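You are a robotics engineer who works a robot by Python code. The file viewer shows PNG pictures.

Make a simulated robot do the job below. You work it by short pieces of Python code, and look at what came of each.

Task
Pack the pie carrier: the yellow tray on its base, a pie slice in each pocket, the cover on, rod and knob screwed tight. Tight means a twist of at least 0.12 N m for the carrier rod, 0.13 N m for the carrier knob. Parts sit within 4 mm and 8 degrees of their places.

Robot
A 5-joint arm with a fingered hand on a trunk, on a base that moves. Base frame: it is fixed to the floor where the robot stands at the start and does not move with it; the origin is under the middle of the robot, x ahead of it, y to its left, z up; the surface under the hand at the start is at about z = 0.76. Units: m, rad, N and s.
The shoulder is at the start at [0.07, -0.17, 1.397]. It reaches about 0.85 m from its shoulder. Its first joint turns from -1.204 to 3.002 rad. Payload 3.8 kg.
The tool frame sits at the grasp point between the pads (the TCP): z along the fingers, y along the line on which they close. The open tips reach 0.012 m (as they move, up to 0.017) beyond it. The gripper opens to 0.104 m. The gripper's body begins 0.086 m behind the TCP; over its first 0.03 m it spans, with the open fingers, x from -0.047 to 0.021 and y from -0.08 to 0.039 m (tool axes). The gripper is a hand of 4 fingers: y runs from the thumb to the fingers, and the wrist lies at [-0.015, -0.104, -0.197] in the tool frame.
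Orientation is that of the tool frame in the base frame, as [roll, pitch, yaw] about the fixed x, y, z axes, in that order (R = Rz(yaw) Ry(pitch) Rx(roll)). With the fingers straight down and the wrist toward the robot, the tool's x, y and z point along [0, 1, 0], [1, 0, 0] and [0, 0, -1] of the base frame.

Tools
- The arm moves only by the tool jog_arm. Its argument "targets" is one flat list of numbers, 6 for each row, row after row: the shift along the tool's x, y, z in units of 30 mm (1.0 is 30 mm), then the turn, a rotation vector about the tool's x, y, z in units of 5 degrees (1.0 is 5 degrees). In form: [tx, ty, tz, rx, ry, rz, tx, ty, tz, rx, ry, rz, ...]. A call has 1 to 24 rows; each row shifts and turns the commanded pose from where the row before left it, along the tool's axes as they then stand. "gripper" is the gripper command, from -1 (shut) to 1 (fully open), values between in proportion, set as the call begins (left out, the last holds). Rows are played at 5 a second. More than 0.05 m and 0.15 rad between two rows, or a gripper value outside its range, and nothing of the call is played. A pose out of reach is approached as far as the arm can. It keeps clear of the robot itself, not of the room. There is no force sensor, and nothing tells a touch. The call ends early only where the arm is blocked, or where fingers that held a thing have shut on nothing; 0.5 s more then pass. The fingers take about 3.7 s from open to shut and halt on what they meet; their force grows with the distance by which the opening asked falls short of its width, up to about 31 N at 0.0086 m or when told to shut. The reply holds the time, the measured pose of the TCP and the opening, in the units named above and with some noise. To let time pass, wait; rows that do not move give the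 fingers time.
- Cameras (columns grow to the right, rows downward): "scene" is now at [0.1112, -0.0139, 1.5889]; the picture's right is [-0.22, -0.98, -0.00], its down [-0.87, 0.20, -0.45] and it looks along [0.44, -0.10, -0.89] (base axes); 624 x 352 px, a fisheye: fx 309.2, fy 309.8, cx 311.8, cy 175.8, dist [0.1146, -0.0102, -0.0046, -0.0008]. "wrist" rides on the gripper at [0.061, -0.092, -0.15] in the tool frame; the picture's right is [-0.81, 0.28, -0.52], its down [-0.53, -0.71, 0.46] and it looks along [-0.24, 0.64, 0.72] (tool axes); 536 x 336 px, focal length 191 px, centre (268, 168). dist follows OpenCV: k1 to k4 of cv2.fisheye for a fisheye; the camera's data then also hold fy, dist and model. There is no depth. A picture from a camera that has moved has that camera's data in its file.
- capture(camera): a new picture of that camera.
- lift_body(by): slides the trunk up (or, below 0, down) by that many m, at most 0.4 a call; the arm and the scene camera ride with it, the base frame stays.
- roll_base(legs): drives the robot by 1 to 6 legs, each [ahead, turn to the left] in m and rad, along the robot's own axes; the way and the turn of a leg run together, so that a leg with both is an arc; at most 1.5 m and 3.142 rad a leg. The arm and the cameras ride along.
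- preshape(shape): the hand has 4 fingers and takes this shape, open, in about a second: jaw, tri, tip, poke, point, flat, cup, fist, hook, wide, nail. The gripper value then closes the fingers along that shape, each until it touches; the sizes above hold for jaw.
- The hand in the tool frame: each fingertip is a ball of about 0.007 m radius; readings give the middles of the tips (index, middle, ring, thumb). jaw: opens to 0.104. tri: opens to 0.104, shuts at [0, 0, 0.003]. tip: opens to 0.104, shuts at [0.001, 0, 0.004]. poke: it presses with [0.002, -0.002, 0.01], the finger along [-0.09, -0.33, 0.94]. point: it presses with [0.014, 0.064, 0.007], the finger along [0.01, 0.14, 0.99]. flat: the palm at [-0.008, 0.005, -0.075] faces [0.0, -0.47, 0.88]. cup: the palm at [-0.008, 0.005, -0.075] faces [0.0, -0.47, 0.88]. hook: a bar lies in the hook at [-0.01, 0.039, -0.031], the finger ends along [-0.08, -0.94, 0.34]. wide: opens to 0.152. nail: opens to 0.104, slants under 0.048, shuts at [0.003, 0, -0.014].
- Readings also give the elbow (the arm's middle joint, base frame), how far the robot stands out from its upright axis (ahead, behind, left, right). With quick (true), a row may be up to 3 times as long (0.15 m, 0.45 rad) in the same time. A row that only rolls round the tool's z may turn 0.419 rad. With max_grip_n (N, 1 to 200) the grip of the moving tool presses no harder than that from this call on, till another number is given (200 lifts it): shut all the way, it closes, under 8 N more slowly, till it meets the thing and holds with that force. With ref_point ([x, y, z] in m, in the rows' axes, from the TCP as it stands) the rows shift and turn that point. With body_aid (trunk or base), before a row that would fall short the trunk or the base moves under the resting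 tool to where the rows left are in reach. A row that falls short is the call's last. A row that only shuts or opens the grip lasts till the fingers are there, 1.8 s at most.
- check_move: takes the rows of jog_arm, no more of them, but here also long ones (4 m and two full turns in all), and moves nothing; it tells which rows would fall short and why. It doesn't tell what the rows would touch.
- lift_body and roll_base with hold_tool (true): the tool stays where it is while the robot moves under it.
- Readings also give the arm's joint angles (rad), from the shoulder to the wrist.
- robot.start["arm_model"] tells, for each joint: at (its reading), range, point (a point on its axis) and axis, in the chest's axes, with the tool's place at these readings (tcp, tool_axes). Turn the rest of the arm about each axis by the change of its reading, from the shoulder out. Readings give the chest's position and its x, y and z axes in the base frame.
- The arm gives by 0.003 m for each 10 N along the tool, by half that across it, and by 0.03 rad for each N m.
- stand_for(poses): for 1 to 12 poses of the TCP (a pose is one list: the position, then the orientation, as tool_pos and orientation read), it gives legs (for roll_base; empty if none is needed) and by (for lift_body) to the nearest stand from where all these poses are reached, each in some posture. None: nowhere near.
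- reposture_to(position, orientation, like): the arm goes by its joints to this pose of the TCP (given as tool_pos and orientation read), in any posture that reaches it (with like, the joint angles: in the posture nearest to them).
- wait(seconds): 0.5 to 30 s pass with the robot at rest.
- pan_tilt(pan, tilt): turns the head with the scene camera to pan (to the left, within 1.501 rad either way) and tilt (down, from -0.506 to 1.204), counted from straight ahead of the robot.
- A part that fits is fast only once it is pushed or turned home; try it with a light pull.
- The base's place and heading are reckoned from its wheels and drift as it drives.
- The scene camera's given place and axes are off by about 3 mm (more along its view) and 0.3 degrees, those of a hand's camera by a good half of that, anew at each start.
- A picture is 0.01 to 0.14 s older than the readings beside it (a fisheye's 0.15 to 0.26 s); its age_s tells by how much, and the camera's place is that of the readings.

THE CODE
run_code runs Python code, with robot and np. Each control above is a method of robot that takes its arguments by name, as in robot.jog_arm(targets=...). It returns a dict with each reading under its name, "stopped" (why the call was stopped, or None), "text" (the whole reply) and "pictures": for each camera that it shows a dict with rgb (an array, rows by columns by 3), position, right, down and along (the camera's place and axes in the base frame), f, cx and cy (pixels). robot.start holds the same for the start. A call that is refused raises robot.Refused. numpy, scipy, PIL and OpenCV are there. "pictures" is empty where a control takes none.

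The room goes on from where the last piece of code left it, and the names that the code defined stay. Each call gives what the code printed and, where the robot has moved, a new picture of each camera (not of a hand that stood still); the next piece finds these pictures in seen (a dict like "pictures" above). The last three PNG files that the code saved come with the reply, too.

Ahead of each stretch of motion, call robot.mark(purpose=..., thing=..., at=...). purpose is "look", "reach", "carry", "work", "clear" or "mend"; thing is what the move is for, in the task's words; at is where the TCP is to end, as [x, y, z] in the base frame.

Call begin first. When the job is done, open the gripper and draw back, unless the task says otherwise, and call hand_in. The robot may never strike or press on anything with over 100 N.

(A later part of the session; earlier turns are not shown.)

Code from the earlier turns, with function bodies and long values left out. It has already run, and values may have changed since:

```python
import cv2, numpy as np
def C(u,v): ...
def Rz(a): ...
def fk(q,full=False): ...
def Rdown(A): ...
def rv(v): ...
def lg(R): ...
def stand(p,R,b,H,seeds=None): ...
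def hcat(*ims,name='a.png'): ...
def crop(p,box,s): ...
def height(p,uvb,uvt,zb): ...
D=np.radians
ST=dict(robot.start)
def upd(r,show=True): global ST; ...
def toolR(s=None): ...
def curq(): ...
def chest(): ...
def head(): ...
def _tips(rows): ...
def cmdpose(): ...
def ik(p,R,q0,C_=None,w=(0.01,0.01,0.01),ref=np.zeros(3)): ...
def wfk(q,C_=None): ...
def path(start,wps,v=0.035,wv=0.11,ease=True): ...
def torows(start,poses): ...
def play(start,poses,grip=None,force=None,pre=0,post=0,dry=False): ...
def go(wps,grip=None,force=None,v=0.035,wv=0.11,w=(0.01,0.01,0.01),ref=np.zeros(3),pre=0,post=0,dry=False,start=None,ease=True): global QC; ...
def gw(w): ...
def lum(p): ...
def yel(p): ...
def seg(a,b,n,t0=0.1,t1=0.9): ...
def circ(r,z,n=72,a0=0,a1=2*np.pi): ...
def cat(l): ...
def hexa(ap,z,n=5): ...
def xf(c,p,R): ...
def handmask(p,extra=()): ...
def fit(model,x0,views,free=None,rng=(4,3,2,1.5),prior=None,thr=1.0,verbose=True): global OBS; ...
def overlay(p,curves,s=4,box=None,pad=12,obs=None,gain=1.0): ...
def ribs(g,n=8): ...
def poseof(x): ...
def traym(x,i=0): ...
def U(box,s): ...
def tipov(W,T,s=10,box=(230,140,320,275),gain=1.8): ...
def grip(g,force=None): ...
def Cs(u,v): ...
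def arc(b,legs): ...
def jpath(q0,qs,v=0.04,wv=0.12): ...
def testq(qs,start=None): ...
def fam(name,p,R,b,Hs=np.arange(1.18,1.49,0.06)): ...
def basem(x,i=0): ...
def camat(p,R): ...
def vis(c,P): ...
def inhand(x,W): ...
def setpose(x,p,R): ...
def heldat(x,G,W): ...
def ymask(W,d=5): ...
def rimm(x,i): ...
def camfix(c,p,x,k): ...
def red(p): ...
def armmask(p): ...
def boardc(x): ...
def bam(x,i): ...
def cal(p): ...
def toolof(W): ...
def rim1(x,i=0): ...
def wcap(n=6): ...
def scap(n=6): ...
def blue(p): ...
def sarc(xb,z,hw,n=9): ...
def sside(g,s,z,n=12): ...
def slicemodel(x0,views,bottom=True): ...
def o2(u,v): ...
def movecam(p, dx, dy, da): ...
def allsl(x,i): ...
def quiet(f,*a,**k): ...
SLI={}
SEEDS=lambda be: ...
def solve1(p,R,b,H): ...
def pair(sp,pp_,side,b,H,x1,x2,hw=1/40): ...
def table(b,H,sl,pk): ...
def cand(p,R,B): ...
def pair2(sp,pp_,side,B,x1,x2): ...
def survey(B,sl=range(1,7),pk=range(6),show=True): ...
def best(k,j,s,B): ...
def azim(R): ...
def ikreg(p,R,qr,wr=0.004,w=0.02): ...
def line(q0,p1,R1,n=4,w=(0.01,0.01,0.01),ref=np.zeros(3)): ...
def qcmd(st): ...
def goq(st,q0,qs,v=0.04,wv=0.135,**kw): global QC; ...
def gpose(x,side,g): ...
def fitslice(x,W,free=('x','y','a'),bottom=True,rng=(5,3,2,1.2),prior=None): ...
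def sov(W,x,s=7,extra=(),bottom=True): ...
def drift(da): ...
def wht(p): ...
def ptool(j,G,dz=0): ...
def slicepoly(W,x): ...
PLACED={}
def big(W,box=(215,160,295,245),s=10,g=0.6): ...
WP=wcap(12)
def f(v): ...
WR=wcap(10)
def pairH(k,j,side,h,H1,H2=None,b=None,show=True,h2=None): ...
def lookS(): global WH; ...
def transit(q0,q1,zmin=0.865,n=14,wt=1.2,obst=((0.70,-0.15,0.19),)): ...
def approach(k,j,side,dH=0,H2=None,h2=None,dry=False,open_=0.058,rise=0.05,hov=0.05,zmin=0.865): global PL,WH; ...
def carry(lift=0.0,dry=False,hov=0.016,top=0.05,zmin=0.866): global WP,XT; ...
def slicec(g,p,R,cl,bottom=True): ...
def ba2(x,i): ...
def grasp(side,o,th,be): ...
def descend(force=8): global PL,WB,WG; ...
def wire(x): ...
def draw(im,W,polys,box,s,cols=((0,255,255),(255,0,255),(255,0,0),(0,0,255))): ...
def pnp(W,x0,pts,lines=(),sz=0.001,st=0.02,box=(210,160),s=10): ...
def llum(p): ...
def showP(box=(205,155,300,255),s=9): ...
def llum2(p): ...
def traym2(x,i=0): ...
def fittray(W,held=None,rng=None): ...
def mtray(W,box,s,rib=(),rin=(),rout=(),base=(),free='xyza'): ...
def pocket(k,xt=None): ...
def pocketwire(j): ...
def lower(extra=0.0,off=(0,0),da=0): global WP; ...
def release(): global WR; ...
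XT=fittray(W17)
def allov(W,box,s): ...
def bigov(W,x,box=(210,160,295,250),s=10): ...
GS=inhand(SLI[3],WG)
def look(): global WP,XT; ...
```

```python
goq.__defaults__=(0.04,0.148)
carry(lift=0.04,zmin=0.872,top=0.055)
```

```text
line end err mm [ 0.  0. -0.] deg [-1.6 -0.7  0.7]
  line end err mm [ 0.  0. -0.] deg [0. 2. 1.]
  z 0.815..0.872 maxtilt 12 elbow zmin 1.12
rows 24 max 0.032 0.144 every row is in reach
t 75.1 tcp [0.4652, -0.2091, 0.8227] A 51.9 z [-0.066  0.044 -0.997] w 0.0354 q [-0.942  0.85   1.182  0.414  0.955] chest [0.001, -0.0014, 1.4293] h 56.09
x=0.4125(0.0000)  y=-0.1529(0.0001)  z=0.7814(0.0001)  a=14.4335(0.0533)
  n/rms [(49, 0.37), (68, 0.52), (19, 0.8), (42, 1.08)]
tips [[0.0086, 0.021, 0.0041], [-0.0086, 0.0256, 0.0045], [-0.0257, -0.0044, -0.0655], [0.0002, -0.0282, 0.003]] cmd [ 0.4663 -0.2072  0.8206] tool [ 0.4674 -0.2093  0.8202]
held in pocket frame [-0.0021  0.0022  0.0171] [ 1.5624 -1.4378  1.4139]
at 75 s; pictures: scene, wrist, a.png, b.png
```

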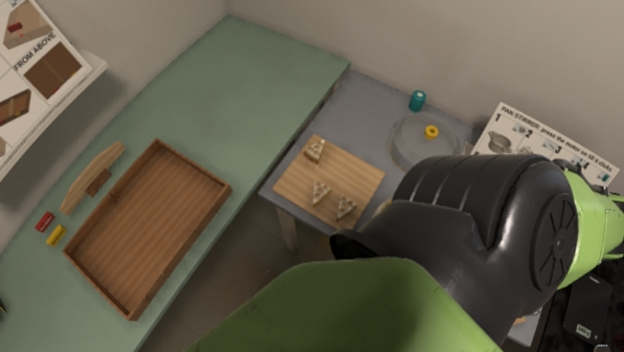

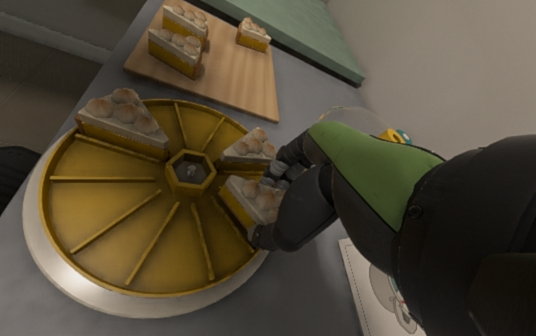

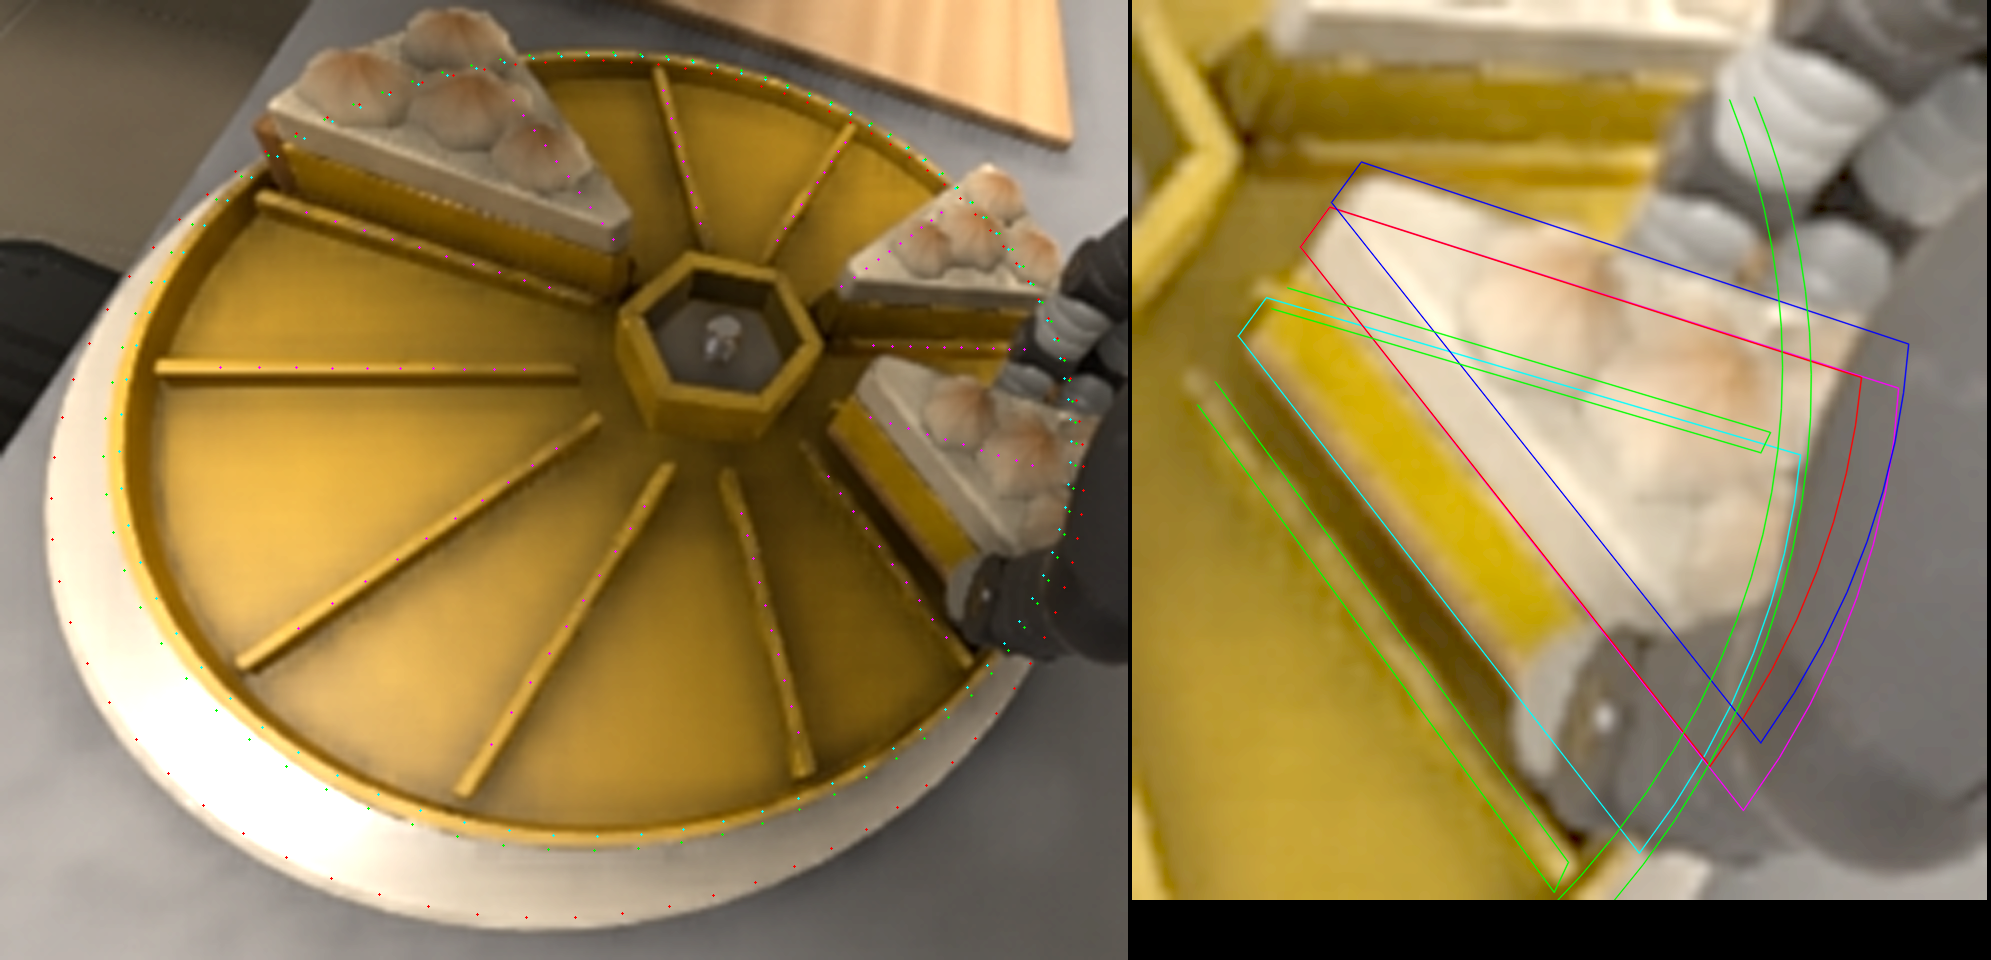

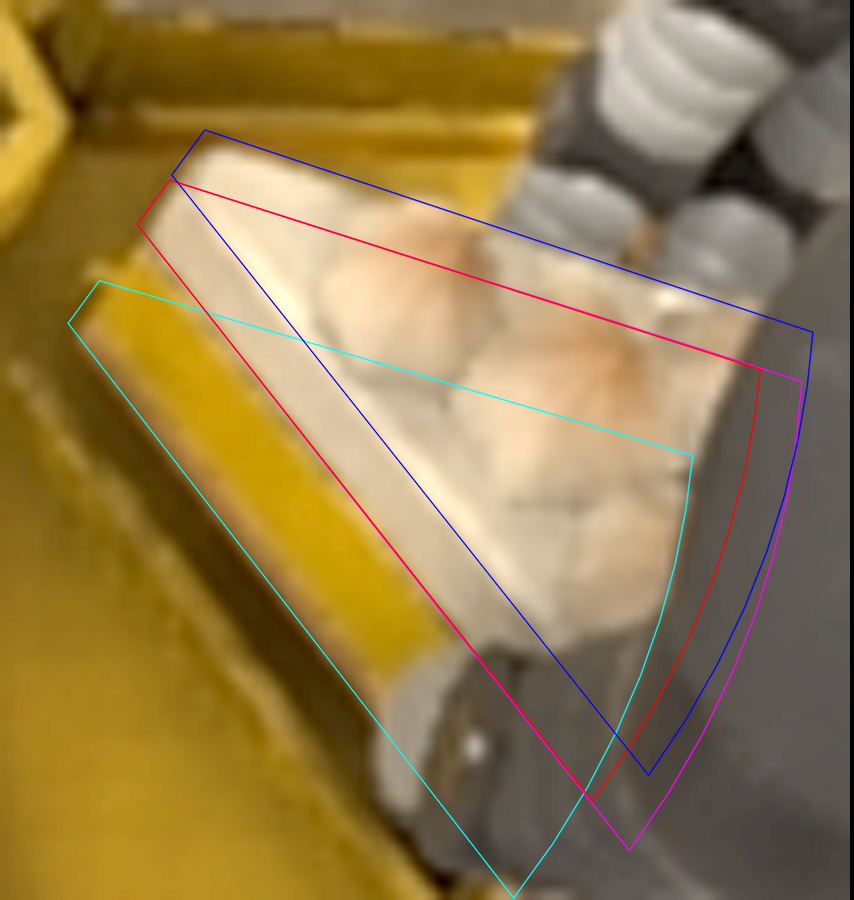

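```python
W18=WP; XT18=dict(XT)
lower(extra=-0.001,off=(0.0013,0))
XT=fittray(WP,heldat(SLI[3],GS,WP)); showP()
```

```text
line end err mm [ 0.  0. -0.] deg [-0.   2.1  0.3]
  line end err mm [ 0.  0. -0.] deg [0.  0.1 0. ]
  z 0.805..0.819 maxtilt 4 elbow zmin 1.25
rows 5 max 0.005 0.013 every row is in reach
t 76.2 tcp [0.4644, -0.2043, 0.8061] A 50.4 z [-0.03   0.048 -0.998] w 0.0354 q [-0.887  0.792  1.145  0.398  0.901] chest [0.0001, -0.0013, 1.4294] h 56.08
cmd [ 0.464  -0.2029  0.8053] tool [ 0.4663 -0.2041  0.8066] [[0.0074, 0.02, 0.0043], [-0.0083, 0.0251, 0.0032], [-0.0257, -0.0044, -0.0655], [-0.0012, -0.028, 0.003]]
held in pocket frame [ 0.0019 -0.0013  0.0033] [ 0.1739 -0.0409 -0.1559]
x=0.4133(0.0000)  y=-0.1531(0.0001)  z=0.7829(0.0001)  a=14.5993(0.0482)
  n/rms [(50, 0.29), (60, 0.6), (20, 0.66), (35, 1.15)]
held in pocket frame [ 0.0026 -0.0006  0.0018] [ 0.1739 -0.0411 -0.3217]
at 76 s; pictures: scene, wrist, b.png
```

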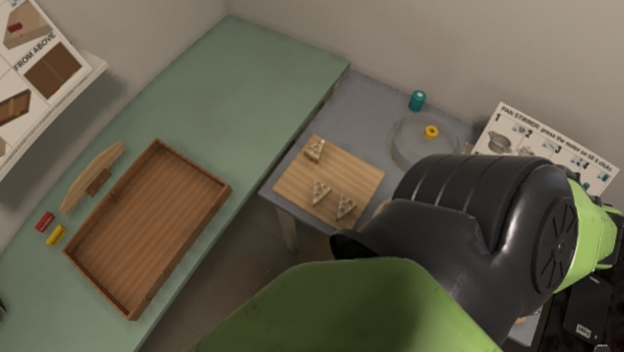

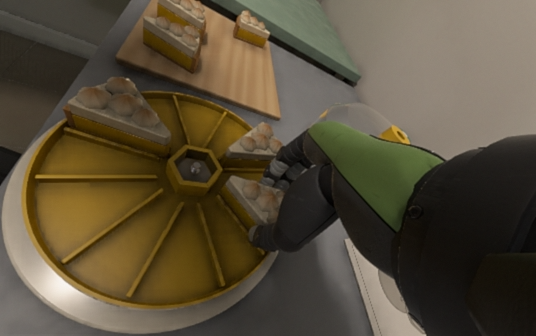

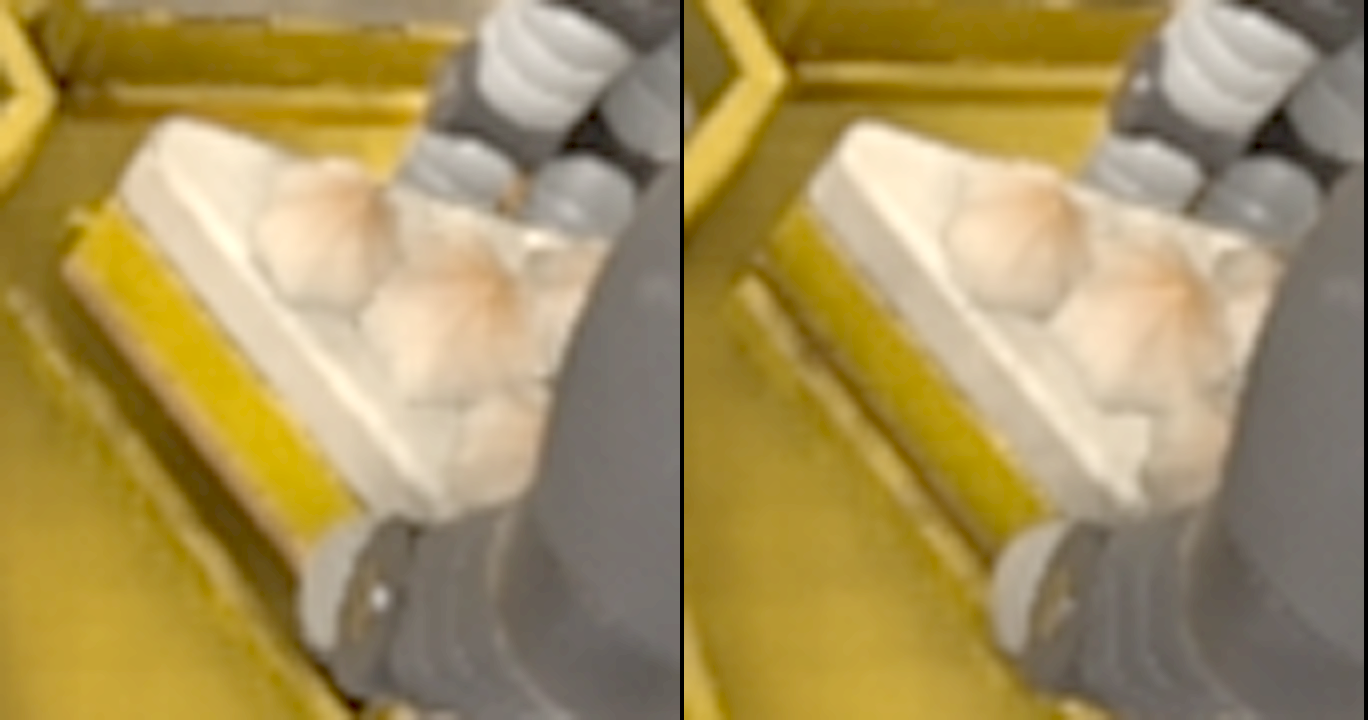

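```python
release(); XT=fittray(WR)
for j in PLACED:
    x=fitslice(setpose({},*pocket(j)),WR,bottom=False,rng=(3,2,1.5)); p,R=pocket(j); print(j,R.T@(poseof(x)[0]-p),x['a']-setpose({},p,R)['a'])
hcat(allov(WR,(50,70,300,260),6),name='c.png'); W19=WR; XT19=dict(XT)
XT.update(x=0.412,y=-0.153,z=0.783)
approach(5,1,1,H2=1.272,rise=0.05,hov=0.04,zmin=0.862,dry=True)
```

```text
t 77.7 tcp [0.4653, -0.2047, 0.805] A 50.3 z [-0.027  0.048 -0.999] w 0.0524 q [-0.885  0.789  1.141  0.4    0.899] chest [0.0007, -0.0012, 1.4293] h 56.09
[[0.0086, 0.0331, 0.0043], [-0.0089, 0.0328, 0.0041], [-0.0245, -0.0068, -0.0562], [0.0, -0.034, 0.0027]]
x=0.4133(0.0000)  y=-0.1530(0.0001)  z=0.7828(0.0001)  a=14.6188(0.0532)
  n/rms [(50, 0.32), (60, 0.54), (19, 0.62), (37, 1.13)]
x=0.3621(0.0001)  y=-0.0996(0.0001)  a=-46.1293(0.1817)
2 [0.0003 0.001  0.    ] -0.748129173322063
x=0.4837(0.0002)  y=-0.1341(0.0001)  a=-166.0569(0.3403)
0 [ 0.0015 -0.0006  0.    ] -0.6757125410557023
x=0.4664(0.0001)  y=-0.2041(0.0001)  a=135.5170(0.3316)
5 [ 0.0006 -0.0019  0.    ] 0.8981518341831531
S5 P1 +1 h56.1 56.1 H1.429 1.272 cost 0.53 res 0.2 [ 0.34  0.19  0.85 -1.82  2.69] [-0.85  0.88  2.3  -1.62  1.97] [ 7.  -5.2  0.5]
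  line end err mm [ 0.   0.  -0.1] deg [0.2 8.2 4.4]
  z 0.824..0.862 maxtilt 15 elbow zmin 1.13
    [ 0.465 -0.203  0.824] A 52 tilt 5 [-0.95  0.86  1.21  0.4   0.97]
    [ 0.468 -0.197  0.856] A 54 tilt 10 [-1.06  1.    1.3   0.4   1.12]
    [ 0.484 -0.164  0.861] A 51 tilt 10 [-1.05  1.05  1.42  0.22  1.21]
    [ 0.499 -0.135  0.861] A 44 tilt 8 [-1.01  1.06  1.52  0.01  1.3 ]
    [ 0.509 -0.113  0.861] A 36 tilt 7 [-0.95  1.03  1.59 -0.17  1.37]
    [ 0.517 -0.097  0.861] A 28 tilt 5 [-0.89  0.99  1.64 -0.33  1.43]
    [ 0.523 -0.083  0.862] A 20 tilt 4 [-0.83  0.95  1.68 -0.49  1.48]
    [ 0.529 -0.071  0.861] A 12 tilt 3 [-0.77  0.9   1.71 -0.63  1.52]
    [ 0.534 -0.06   0.862] A 4 tilt 3 [-0.7   0.85  1.72 -0.76  1.57]
    [ 0.54  -0.051  0.861] A -4 tilt 3 [-0.63  0.8   1.73 -0.89  1.61]
    [ 0.544 -0.042  0.862] A -12 tilt 3 [-0.56  0.75  1.72 -1.02  1.66]
    [ 0.549 -0.033  0.861] A -20 tilt 3 [-0.48  0.71  1.71 -1.15  1.7 ]
    [ 0.551 -0.023  0.862] A -28 tilt 3 [-0.4   0.66  1.69 -1.27  1.75]
    [ 0.553 -0.015  0.861] A -36 tilt 3 [-0.32  0.62  1.65 -1.38  1.8 ]
    [ 0.553 -0.004  0.862] A -44 tilt 4 [-0.24  0.58  1.61 -1.49  1.85]
    [0.554 0.006 0.861] A -52 tilt 4 [-0.16  0.55  1.55 -1.59  1.91]
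    [0.552 0.018 0.862] A -59 tilt 4 [-0.08  0.51  1.49 -1.69  1.98]
    [0.55  0.029 0.861] A -67 tilt 5 [ 0.01  0.48  1.41 -1.76  2.04]
    [0.546 0.043 0.861] A -75 tilt 6 [ 0.1   0.45  1.32 -1.84  2.12]
    [0.541 0.059 0.861] A -83 tilt 7 [ 0.19  0.41  1.21 -1.9   2.2 ]
    [0.533 0.078 0.861] A -91 tilt 8 [ 0.29  0.37  1.07 -1.95  2.29]
    [0.522 0.101 0.86 ] A -98 tilt 10 [ 0.4   0.33  0.91 -1.97  2.4 ]
    [0.499 0.123 0.854] A -104 tilt 12 [ 0.49  0.27  0.74 -1.97  2.53]
    [0.464 0.129 0.841] A -108 tilt 14 [ 0.51  0.22  0.65 -1.98  2.62]
    [0.453 0.131 0.838] A -109 tilt 15 [ 0.52  0.2   0.62 -1.98  2.65]
rows 25 max 0.038 0.139 every row is in reach
at 78 s; pictures: scene, wrist, b.png, c.png
```

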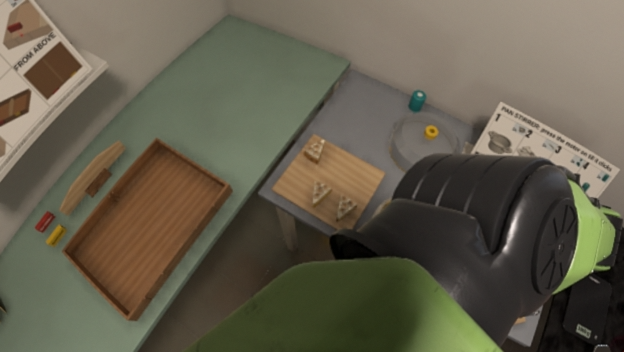

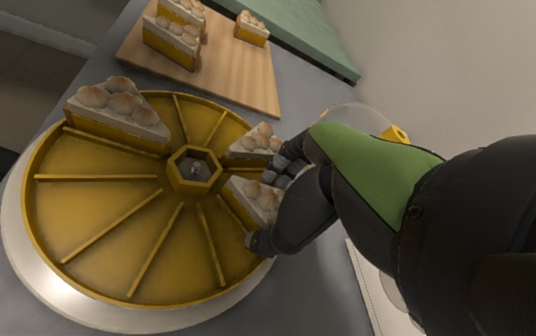

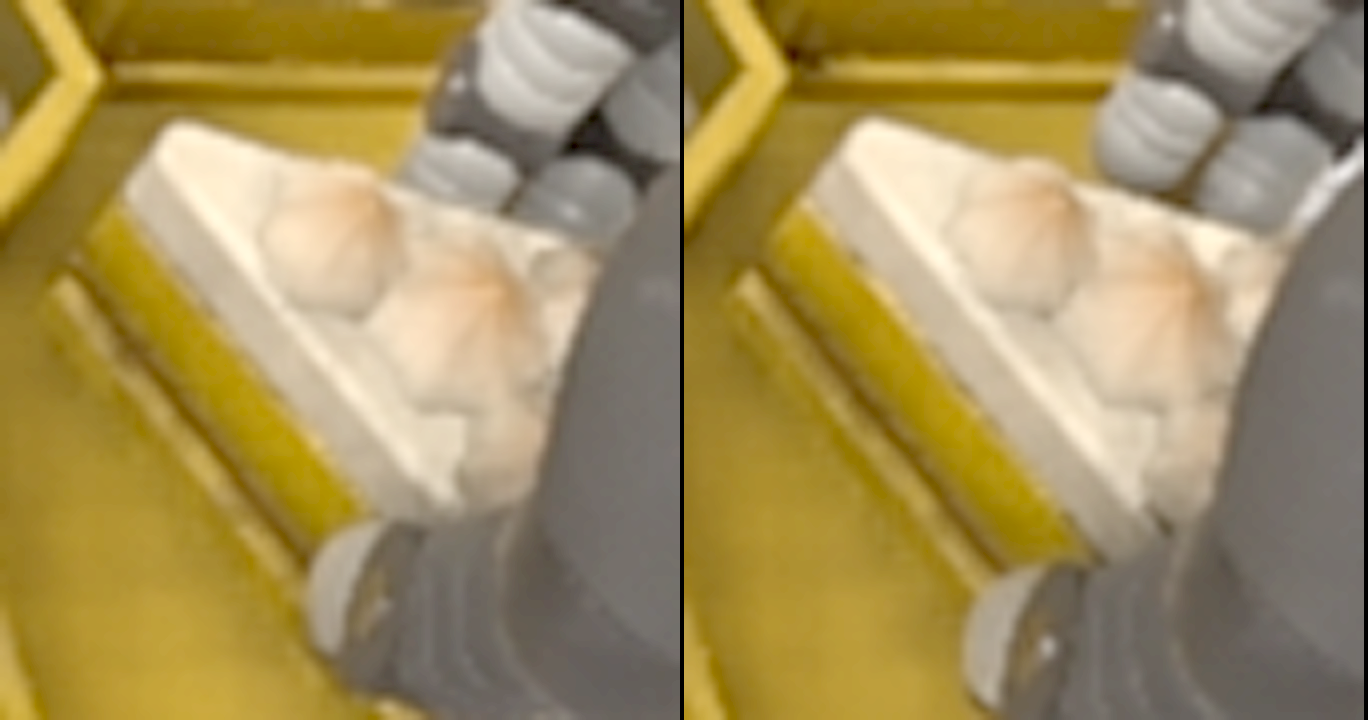

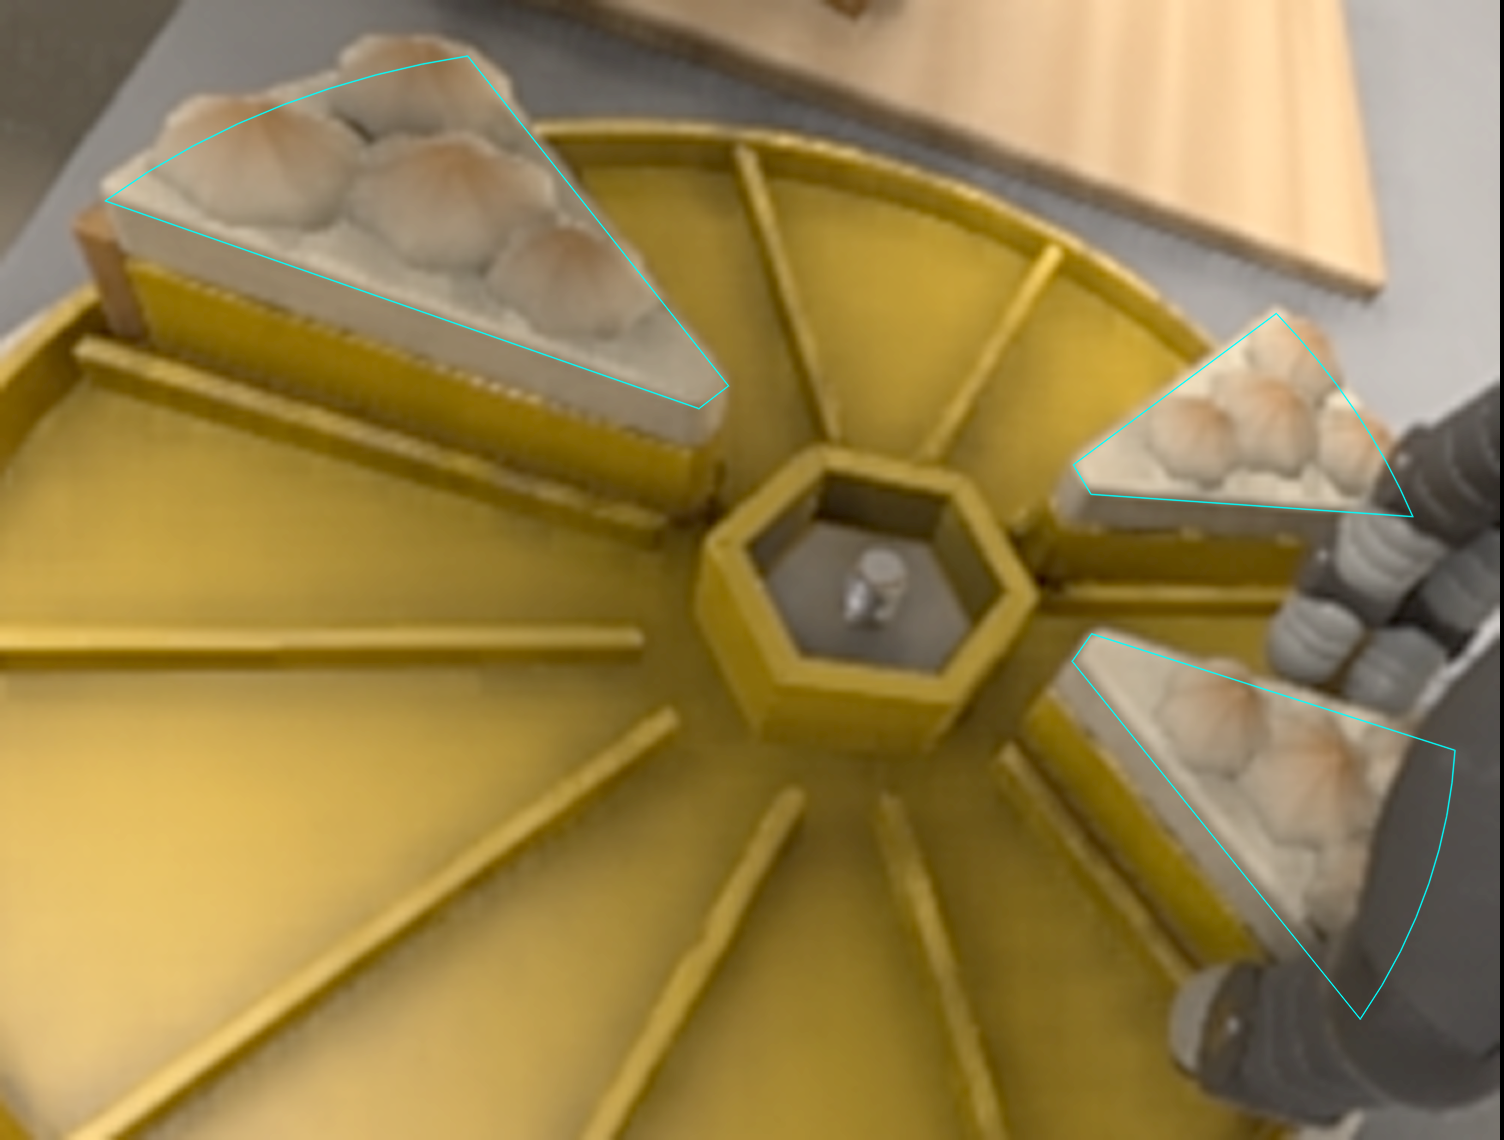

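```python
def goq(st,q0,qs,v=0.04,wv=0.148,**kw):
    global QC
    Q=jpath(q0,qs,v,wv)
    if 24<len(Q)<=26:
        for k in (1.02,1.04,1.06,1.08):
            Q2=jpath(q0,qs,v*k*1.08,wv*k); r=torows(st,[wfk(q) for q in Q2])
            if len(Q2)<=24 and np.linalg.norm(r[:,3:],axis=1).max()<1.71 and np.linalg.norm(r[:,:3],axis=1).max()<1.65: Q=Q2; break
    P=[wfk(q) for q in Q]
    print('  z %.3f..%.3f maxtilt %.0f'%(min(p[2] for p,_ in P),max(p[2] for p,_ in P),max(np.degrees(np.arccos(-R[2,2])) for _,R in P)),'elbow zmin %.2f'%min(fk(q,True)[2][2][2]+chest()[0][2] for q in Q))
    if kw.get('dry'):
        for q,(p,R) in zip(Q,P): print('   ',np.round(p,3),'A %.0f tilt %.0f'%(np.degrees(azim(R)),np.degrees(np.arccos(-R[2,2]))),np.round(q,2))
    else: QC=Q[-1]
    return play(st,P,**kw)
approach(5,1,1,H2=1.272,rise=0.052,hov=0.046,zmin=0.864,open_=0.056)
hcat(sov(WH,SLI[5]),bigov(WH,SLI[5],(190,160,290,260),8))
```

```text
S5 P1 +1 h56.1 56.1 H1.429 1.272 cost 0.53 res 0.2 [ 0.34  0.19  0.85 -1.82  2.69] [-0.85  0.88  2.3  -1.62  1.97] [ 7.  -5.2  0.5]
  line end err mm [ 0.   0.  -0.1] deg [0.3 8.6 4.6]
  z 0.827..0.864 maxtilt 17 elbow zmin 1.13
rows 24 max 0.043 0.146 every row is in reach
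t 83.0 tcp [0.454, 0.1316, 0.8444] A -109.7 z [-0.266 -0.132 -0.955] w 0.0556 q [ 0.559  0.208  0.546 -1.988  2.653] chest [0.0002, 0.0006, 1.4302] h 56.09
x=0.4501(0.0002)  y=0.1346(0.0002)  a=169.1650(0.4600)
moved by -0.0005264548648086786 0.0021173935651506437 -1.2029213391224118
x=0.4525(0.0006)  y=0.1359(0.0003)  z=0.7774(0.0008)  a=169.5906(0.4560)
at 83 s; pictures: scene, wrist, a.png
```

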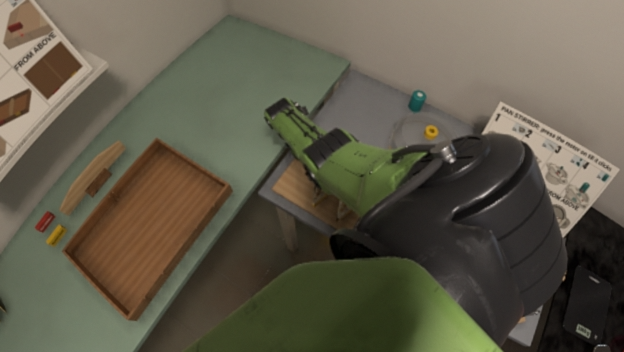

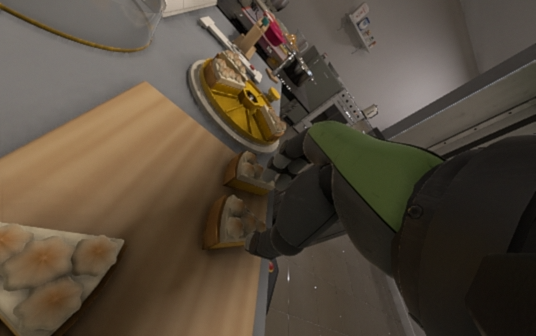

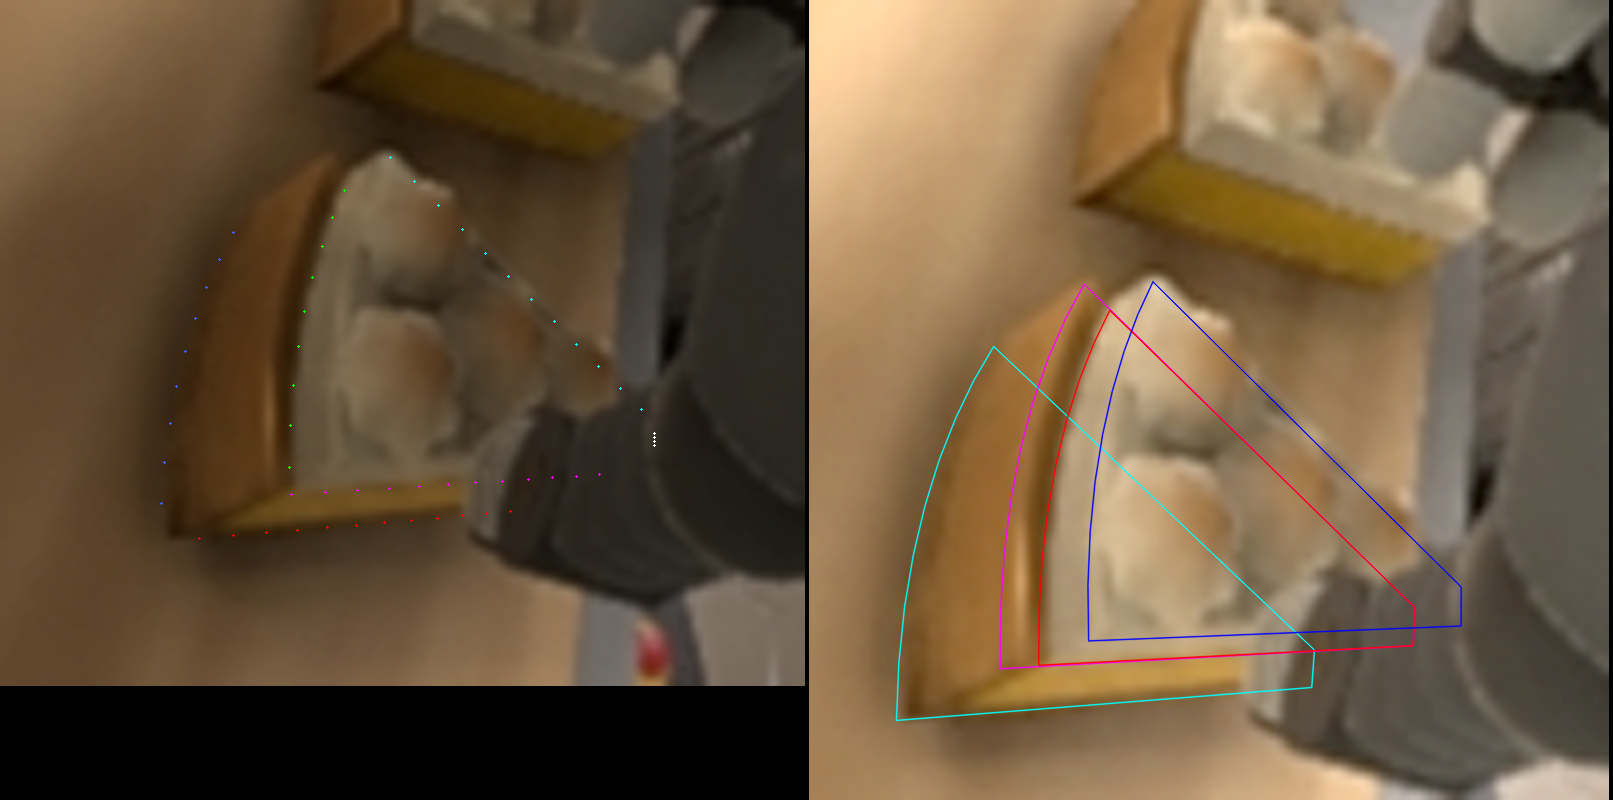

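```python
SLI[5]['a']=170.0
descend()
```

```text
S5 P1 +1 h56.1 56.1 H1.430 1.272 cost 0.49 res 0.2 [ 0.35  0.19  0.84 -1.82  2.69] [-0.86  0.89  2.3  -1.61  1.99] [ 6.9 -5.1  0.4]
cmd-meas [-0.0018 -0.      0.0004]
  line end err mm [-0.  0. -0.] deg [-0.6 -0.4  0.4]
  line end err mm [ 0. -0.  0.] deg [ 0.  0. -0.]
  z 0.798..0.839 maxtilt 15 elbow zmin 1.12
rows 6 max 0.015 0.105 every row is in reach
t 84.6 tcp [0.4518, 0.1317, 0.7987] A -106.8 z [-0.082  0.033 -0.996] w 0.0556 q [ 0.339  0.19   0.862 -1.829  2.691] chest [0.0008, -0.0007, 1.4301] h 56.09
aim [0.4522 0.1332 0.7984] at [0.4525 0.1334 0.7989]
x=0.4494(0.0002)  y=0.1353(0.0002)  a=169.8544(0.6624)
t 86.3 tcp [0.4516, 0.1313, 0.7984] A -106.8 z [-0.082  0.033 -0.996] w 0.0369 q [ 0.339  0.19   0.862 -1.829  2.691] chest [0.0009, -0.0007, 1.4301] h 56.09
[[0.0089, 0.0252, 0.0036], [-0.0084, 0.0223, 0.0024], [-0.025, -0.0072, -0.0602], [-0.0001, -0.0281, 0.0023]]
x=0.4508(0.0001)  y=0.1342(0.0002)  a=170.8419(0.4305)
at 86 s; pictures: scene, wrist, a.png
```

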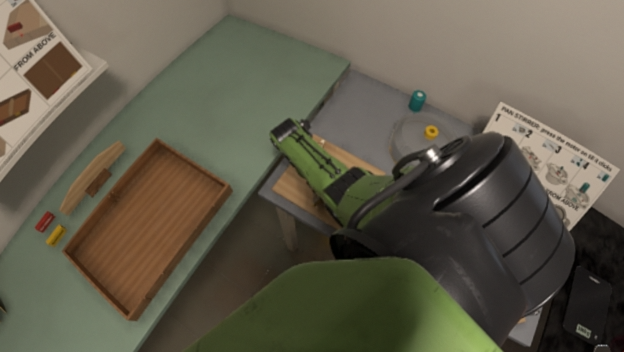

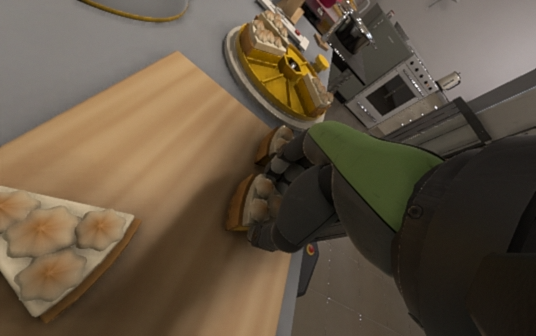

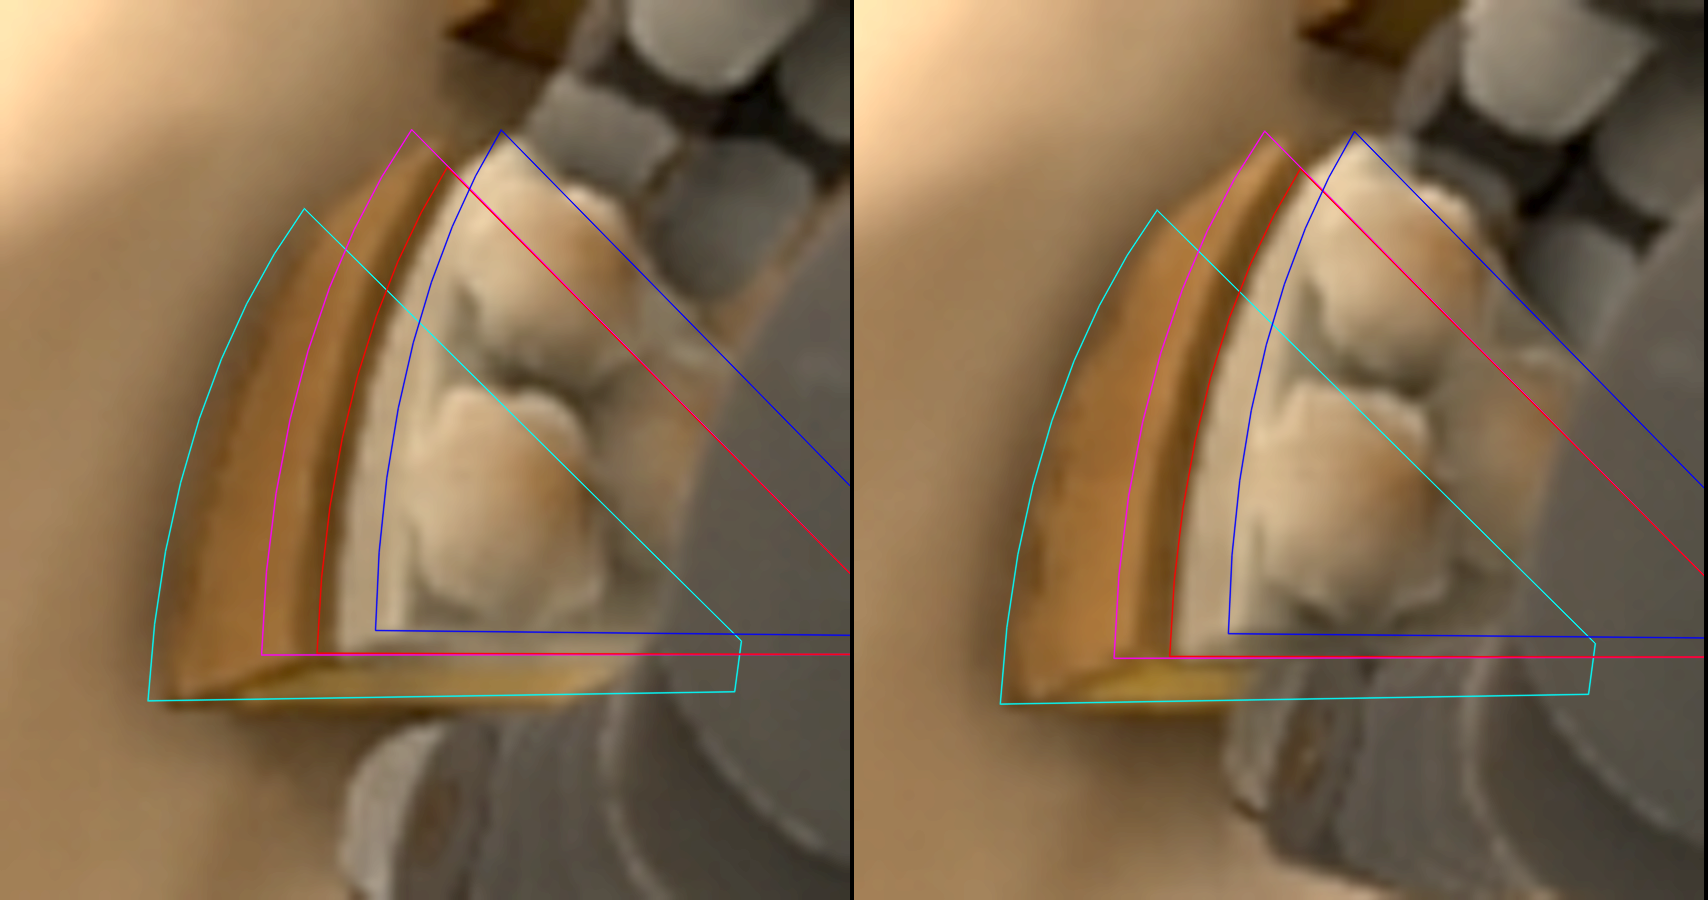

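```python
SLI[5]=pnp(WG,SLI[5],[('b',-1,(158,712)),('w1',-1,(328,660)),('w',-1,(392,632)),('w',1,(508,132)),('c',1,(425,138))],[(-1,0,(365,716))],sz=0.0005,st=0.005)
GS=inhand(SLI[5],WG); print(GS[0])
XT.update(x=0.410,y=-0.1535,z=0.783)
Cp,CR=chest(); dH=1.272-Cp[2]
qh,ep,er=ik(*ptool(1,GS,0.02),PL['v'][5:10],C_=(Cp+[0,0,dH],CR),ref=GS[0]); print(qh,ep,np.degrees(er))
robot.mark(purpose='carry',thing='pie slice',at=[float(a) for a in ptool(1,GS)[0]])
st=cmdpose(); q0=qcmd(st); qs=line(q0,st[0]+[0.005,0,0.035],st[1],3); qs+=transit(qs[-1],qh,0.86)
goq(st,q0,qs,v=0.033,dry=True)
```

```text
pnp [  0.4496   0.1347   0.7735 170.5836   0.0057  -0.0002] [ 0.1  0.1 -0.   0.2 -0.5  0.7  0.4  0.5  0.  -0.1  1.1  0.2 -0.1  0.6 -0. ]
[-0.0008 -0.0006  0.0253]
[-0.8809  0.9304  2.3737 -1.6802  2.0322] [-0.  0. -0.] [-0.2597 -1.0199  0.1728]
  line end err mm [-0.  0. -0.] deg [-0.6 -0.4  0.5]
  z 0.814..0.984 maxtilt 6 elbow zmin 1.11
    [0.453 0.133 0.814] A -107 tilt 5 [ 0.32  0.19  0.94 -1.89  2.69]
    [0.466 0.13  0.84 ] A -104 tilt 4 [ 0.27  0.22  1.12 -1.97  2.65]
    [0.483 0.119 0.857] A -97 tilt 6 [ 0.19  0.27  1.3  -1.97  2.55]
    [0.483 0.088 0.862] A -89 tilt 6 [ 0.08  0.32  1.43 -1.97  2.43]
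    [0.48  0.057 0.871] A -82 tilt 6 [-0.02  0.37  1.57 -1.97  2.32]
    [0.475 0.028 0.884] A -74 tilt 5 [-0.13  0.42  1.7  -1.97  2.22]
    [0.469 0.002 0.901] A -66 tilt 4 [-0.25  0.48  1.84 -1.96  2.15]
    [ 0.463 -0.02   0.917] A -58 tilt 3 [-0.36  0.54  1.97 -1.92  2.09]
    [ 0.456 -0.038  0.933] A -50 tilt 2 [-0.48  0.61  2.09 -1.88  2.05]
    [ 0.45  -0.053  0.949] A -41 tilt 2 [-0.6   0.69  2.19 -1.81  2.03]
    [ 0.442 -0.066  0.965] A -33 tilt 3 [-0.73  0.79  2.28 -1.75  2.02]
    [ 0.434 -0.077  0.98 ] A -25 tilt 4 [-0.85  0.9   2.35 -1.7   2.03]
    [ 0.431 -0.079  0.984] A -23 tilt 5 [-0.88  0.93  2.37 -1.68  2.03]
rows 13 max 0.032 0.144 every row is in reach
at 86 s; pictures: scene, wrist
```

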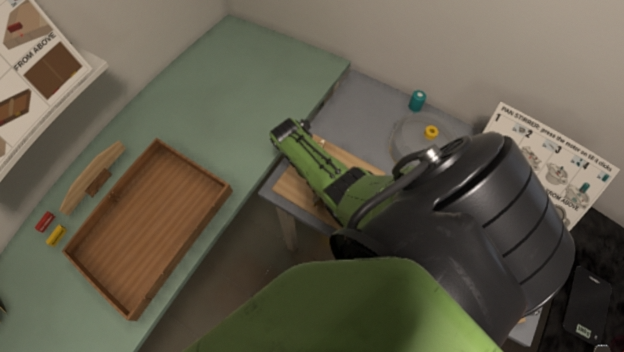

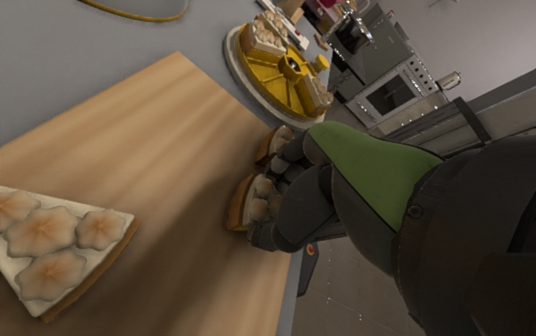

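```python
goq(st,q0,qs,v=0.033)
W20=wcap(); h=heldat(SLI[5],GS,W20); x=fittray(W20,h); p,R=pocket(1,x); e=R.T@(poseof(h)[0]-p); print(e)
assert np.abs(e[:2]).max()<0.008
upd(robot.lift_body(by=float(dH)))
look()
```

```text
z 0.814..0.984 maxtilt 6 elbow zmin 1.11
rows 13 max 0.032 0.144 every row is in reach
t 89.3 tcp [0.4314, -0.0787, 0.983] A -22.6 z [-0.013 -0.083 -0.996] w 0.0357 q [-0.885  0.937  2.375 -1.677  2.042] chest [0.001, -0.0008, 1.4301] h 56.09
x=0.4089(0.0001)  y=-0.1530(0.0001)  z=0.7867(0.0003)  a=15.3323(0.0848)
  n/rms [(52, 0.45), (50, 0.33), (48, 0.62), (23, 0.64)]
[-0.0006  0.0027  0.173 ]
t 91.7 tcp [0.4314, -0.0792, 0.8255] A -22.8 z [-0.016 -0.082 -0.996] w 0.0357 q [-0.883  0.934  2.374 -1.677  2.04 ] chest [0.0004, 0.0004, 1.2712] h 56.09
x=0.4075(0.0001)  y=-0.1510(0.0001)  z=0.7821(0.0002)  a=19.0158(0.1173)
  n/rms [(18, 0.92), (32, 0.71), (36, 0.55), (34, 0.75)]
tips [[0.0089, 0.0248, 0.0039], [-0.0093, 0.0201, 0.0035], [-0.0252, -0.0036, -0.0653], [-0.0001, -0.0281, 0.0023]] cmd [ 0.4305 -0.0781  0.8247] tool [ 0.432  -0.0776  0.8243]
held in pocket frame [0.0003 0.0093 0.0197] [ 1.1615  0.2908 -4.4324]
at 92 s; pictures: scene, wrist, a.png, b.png
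```

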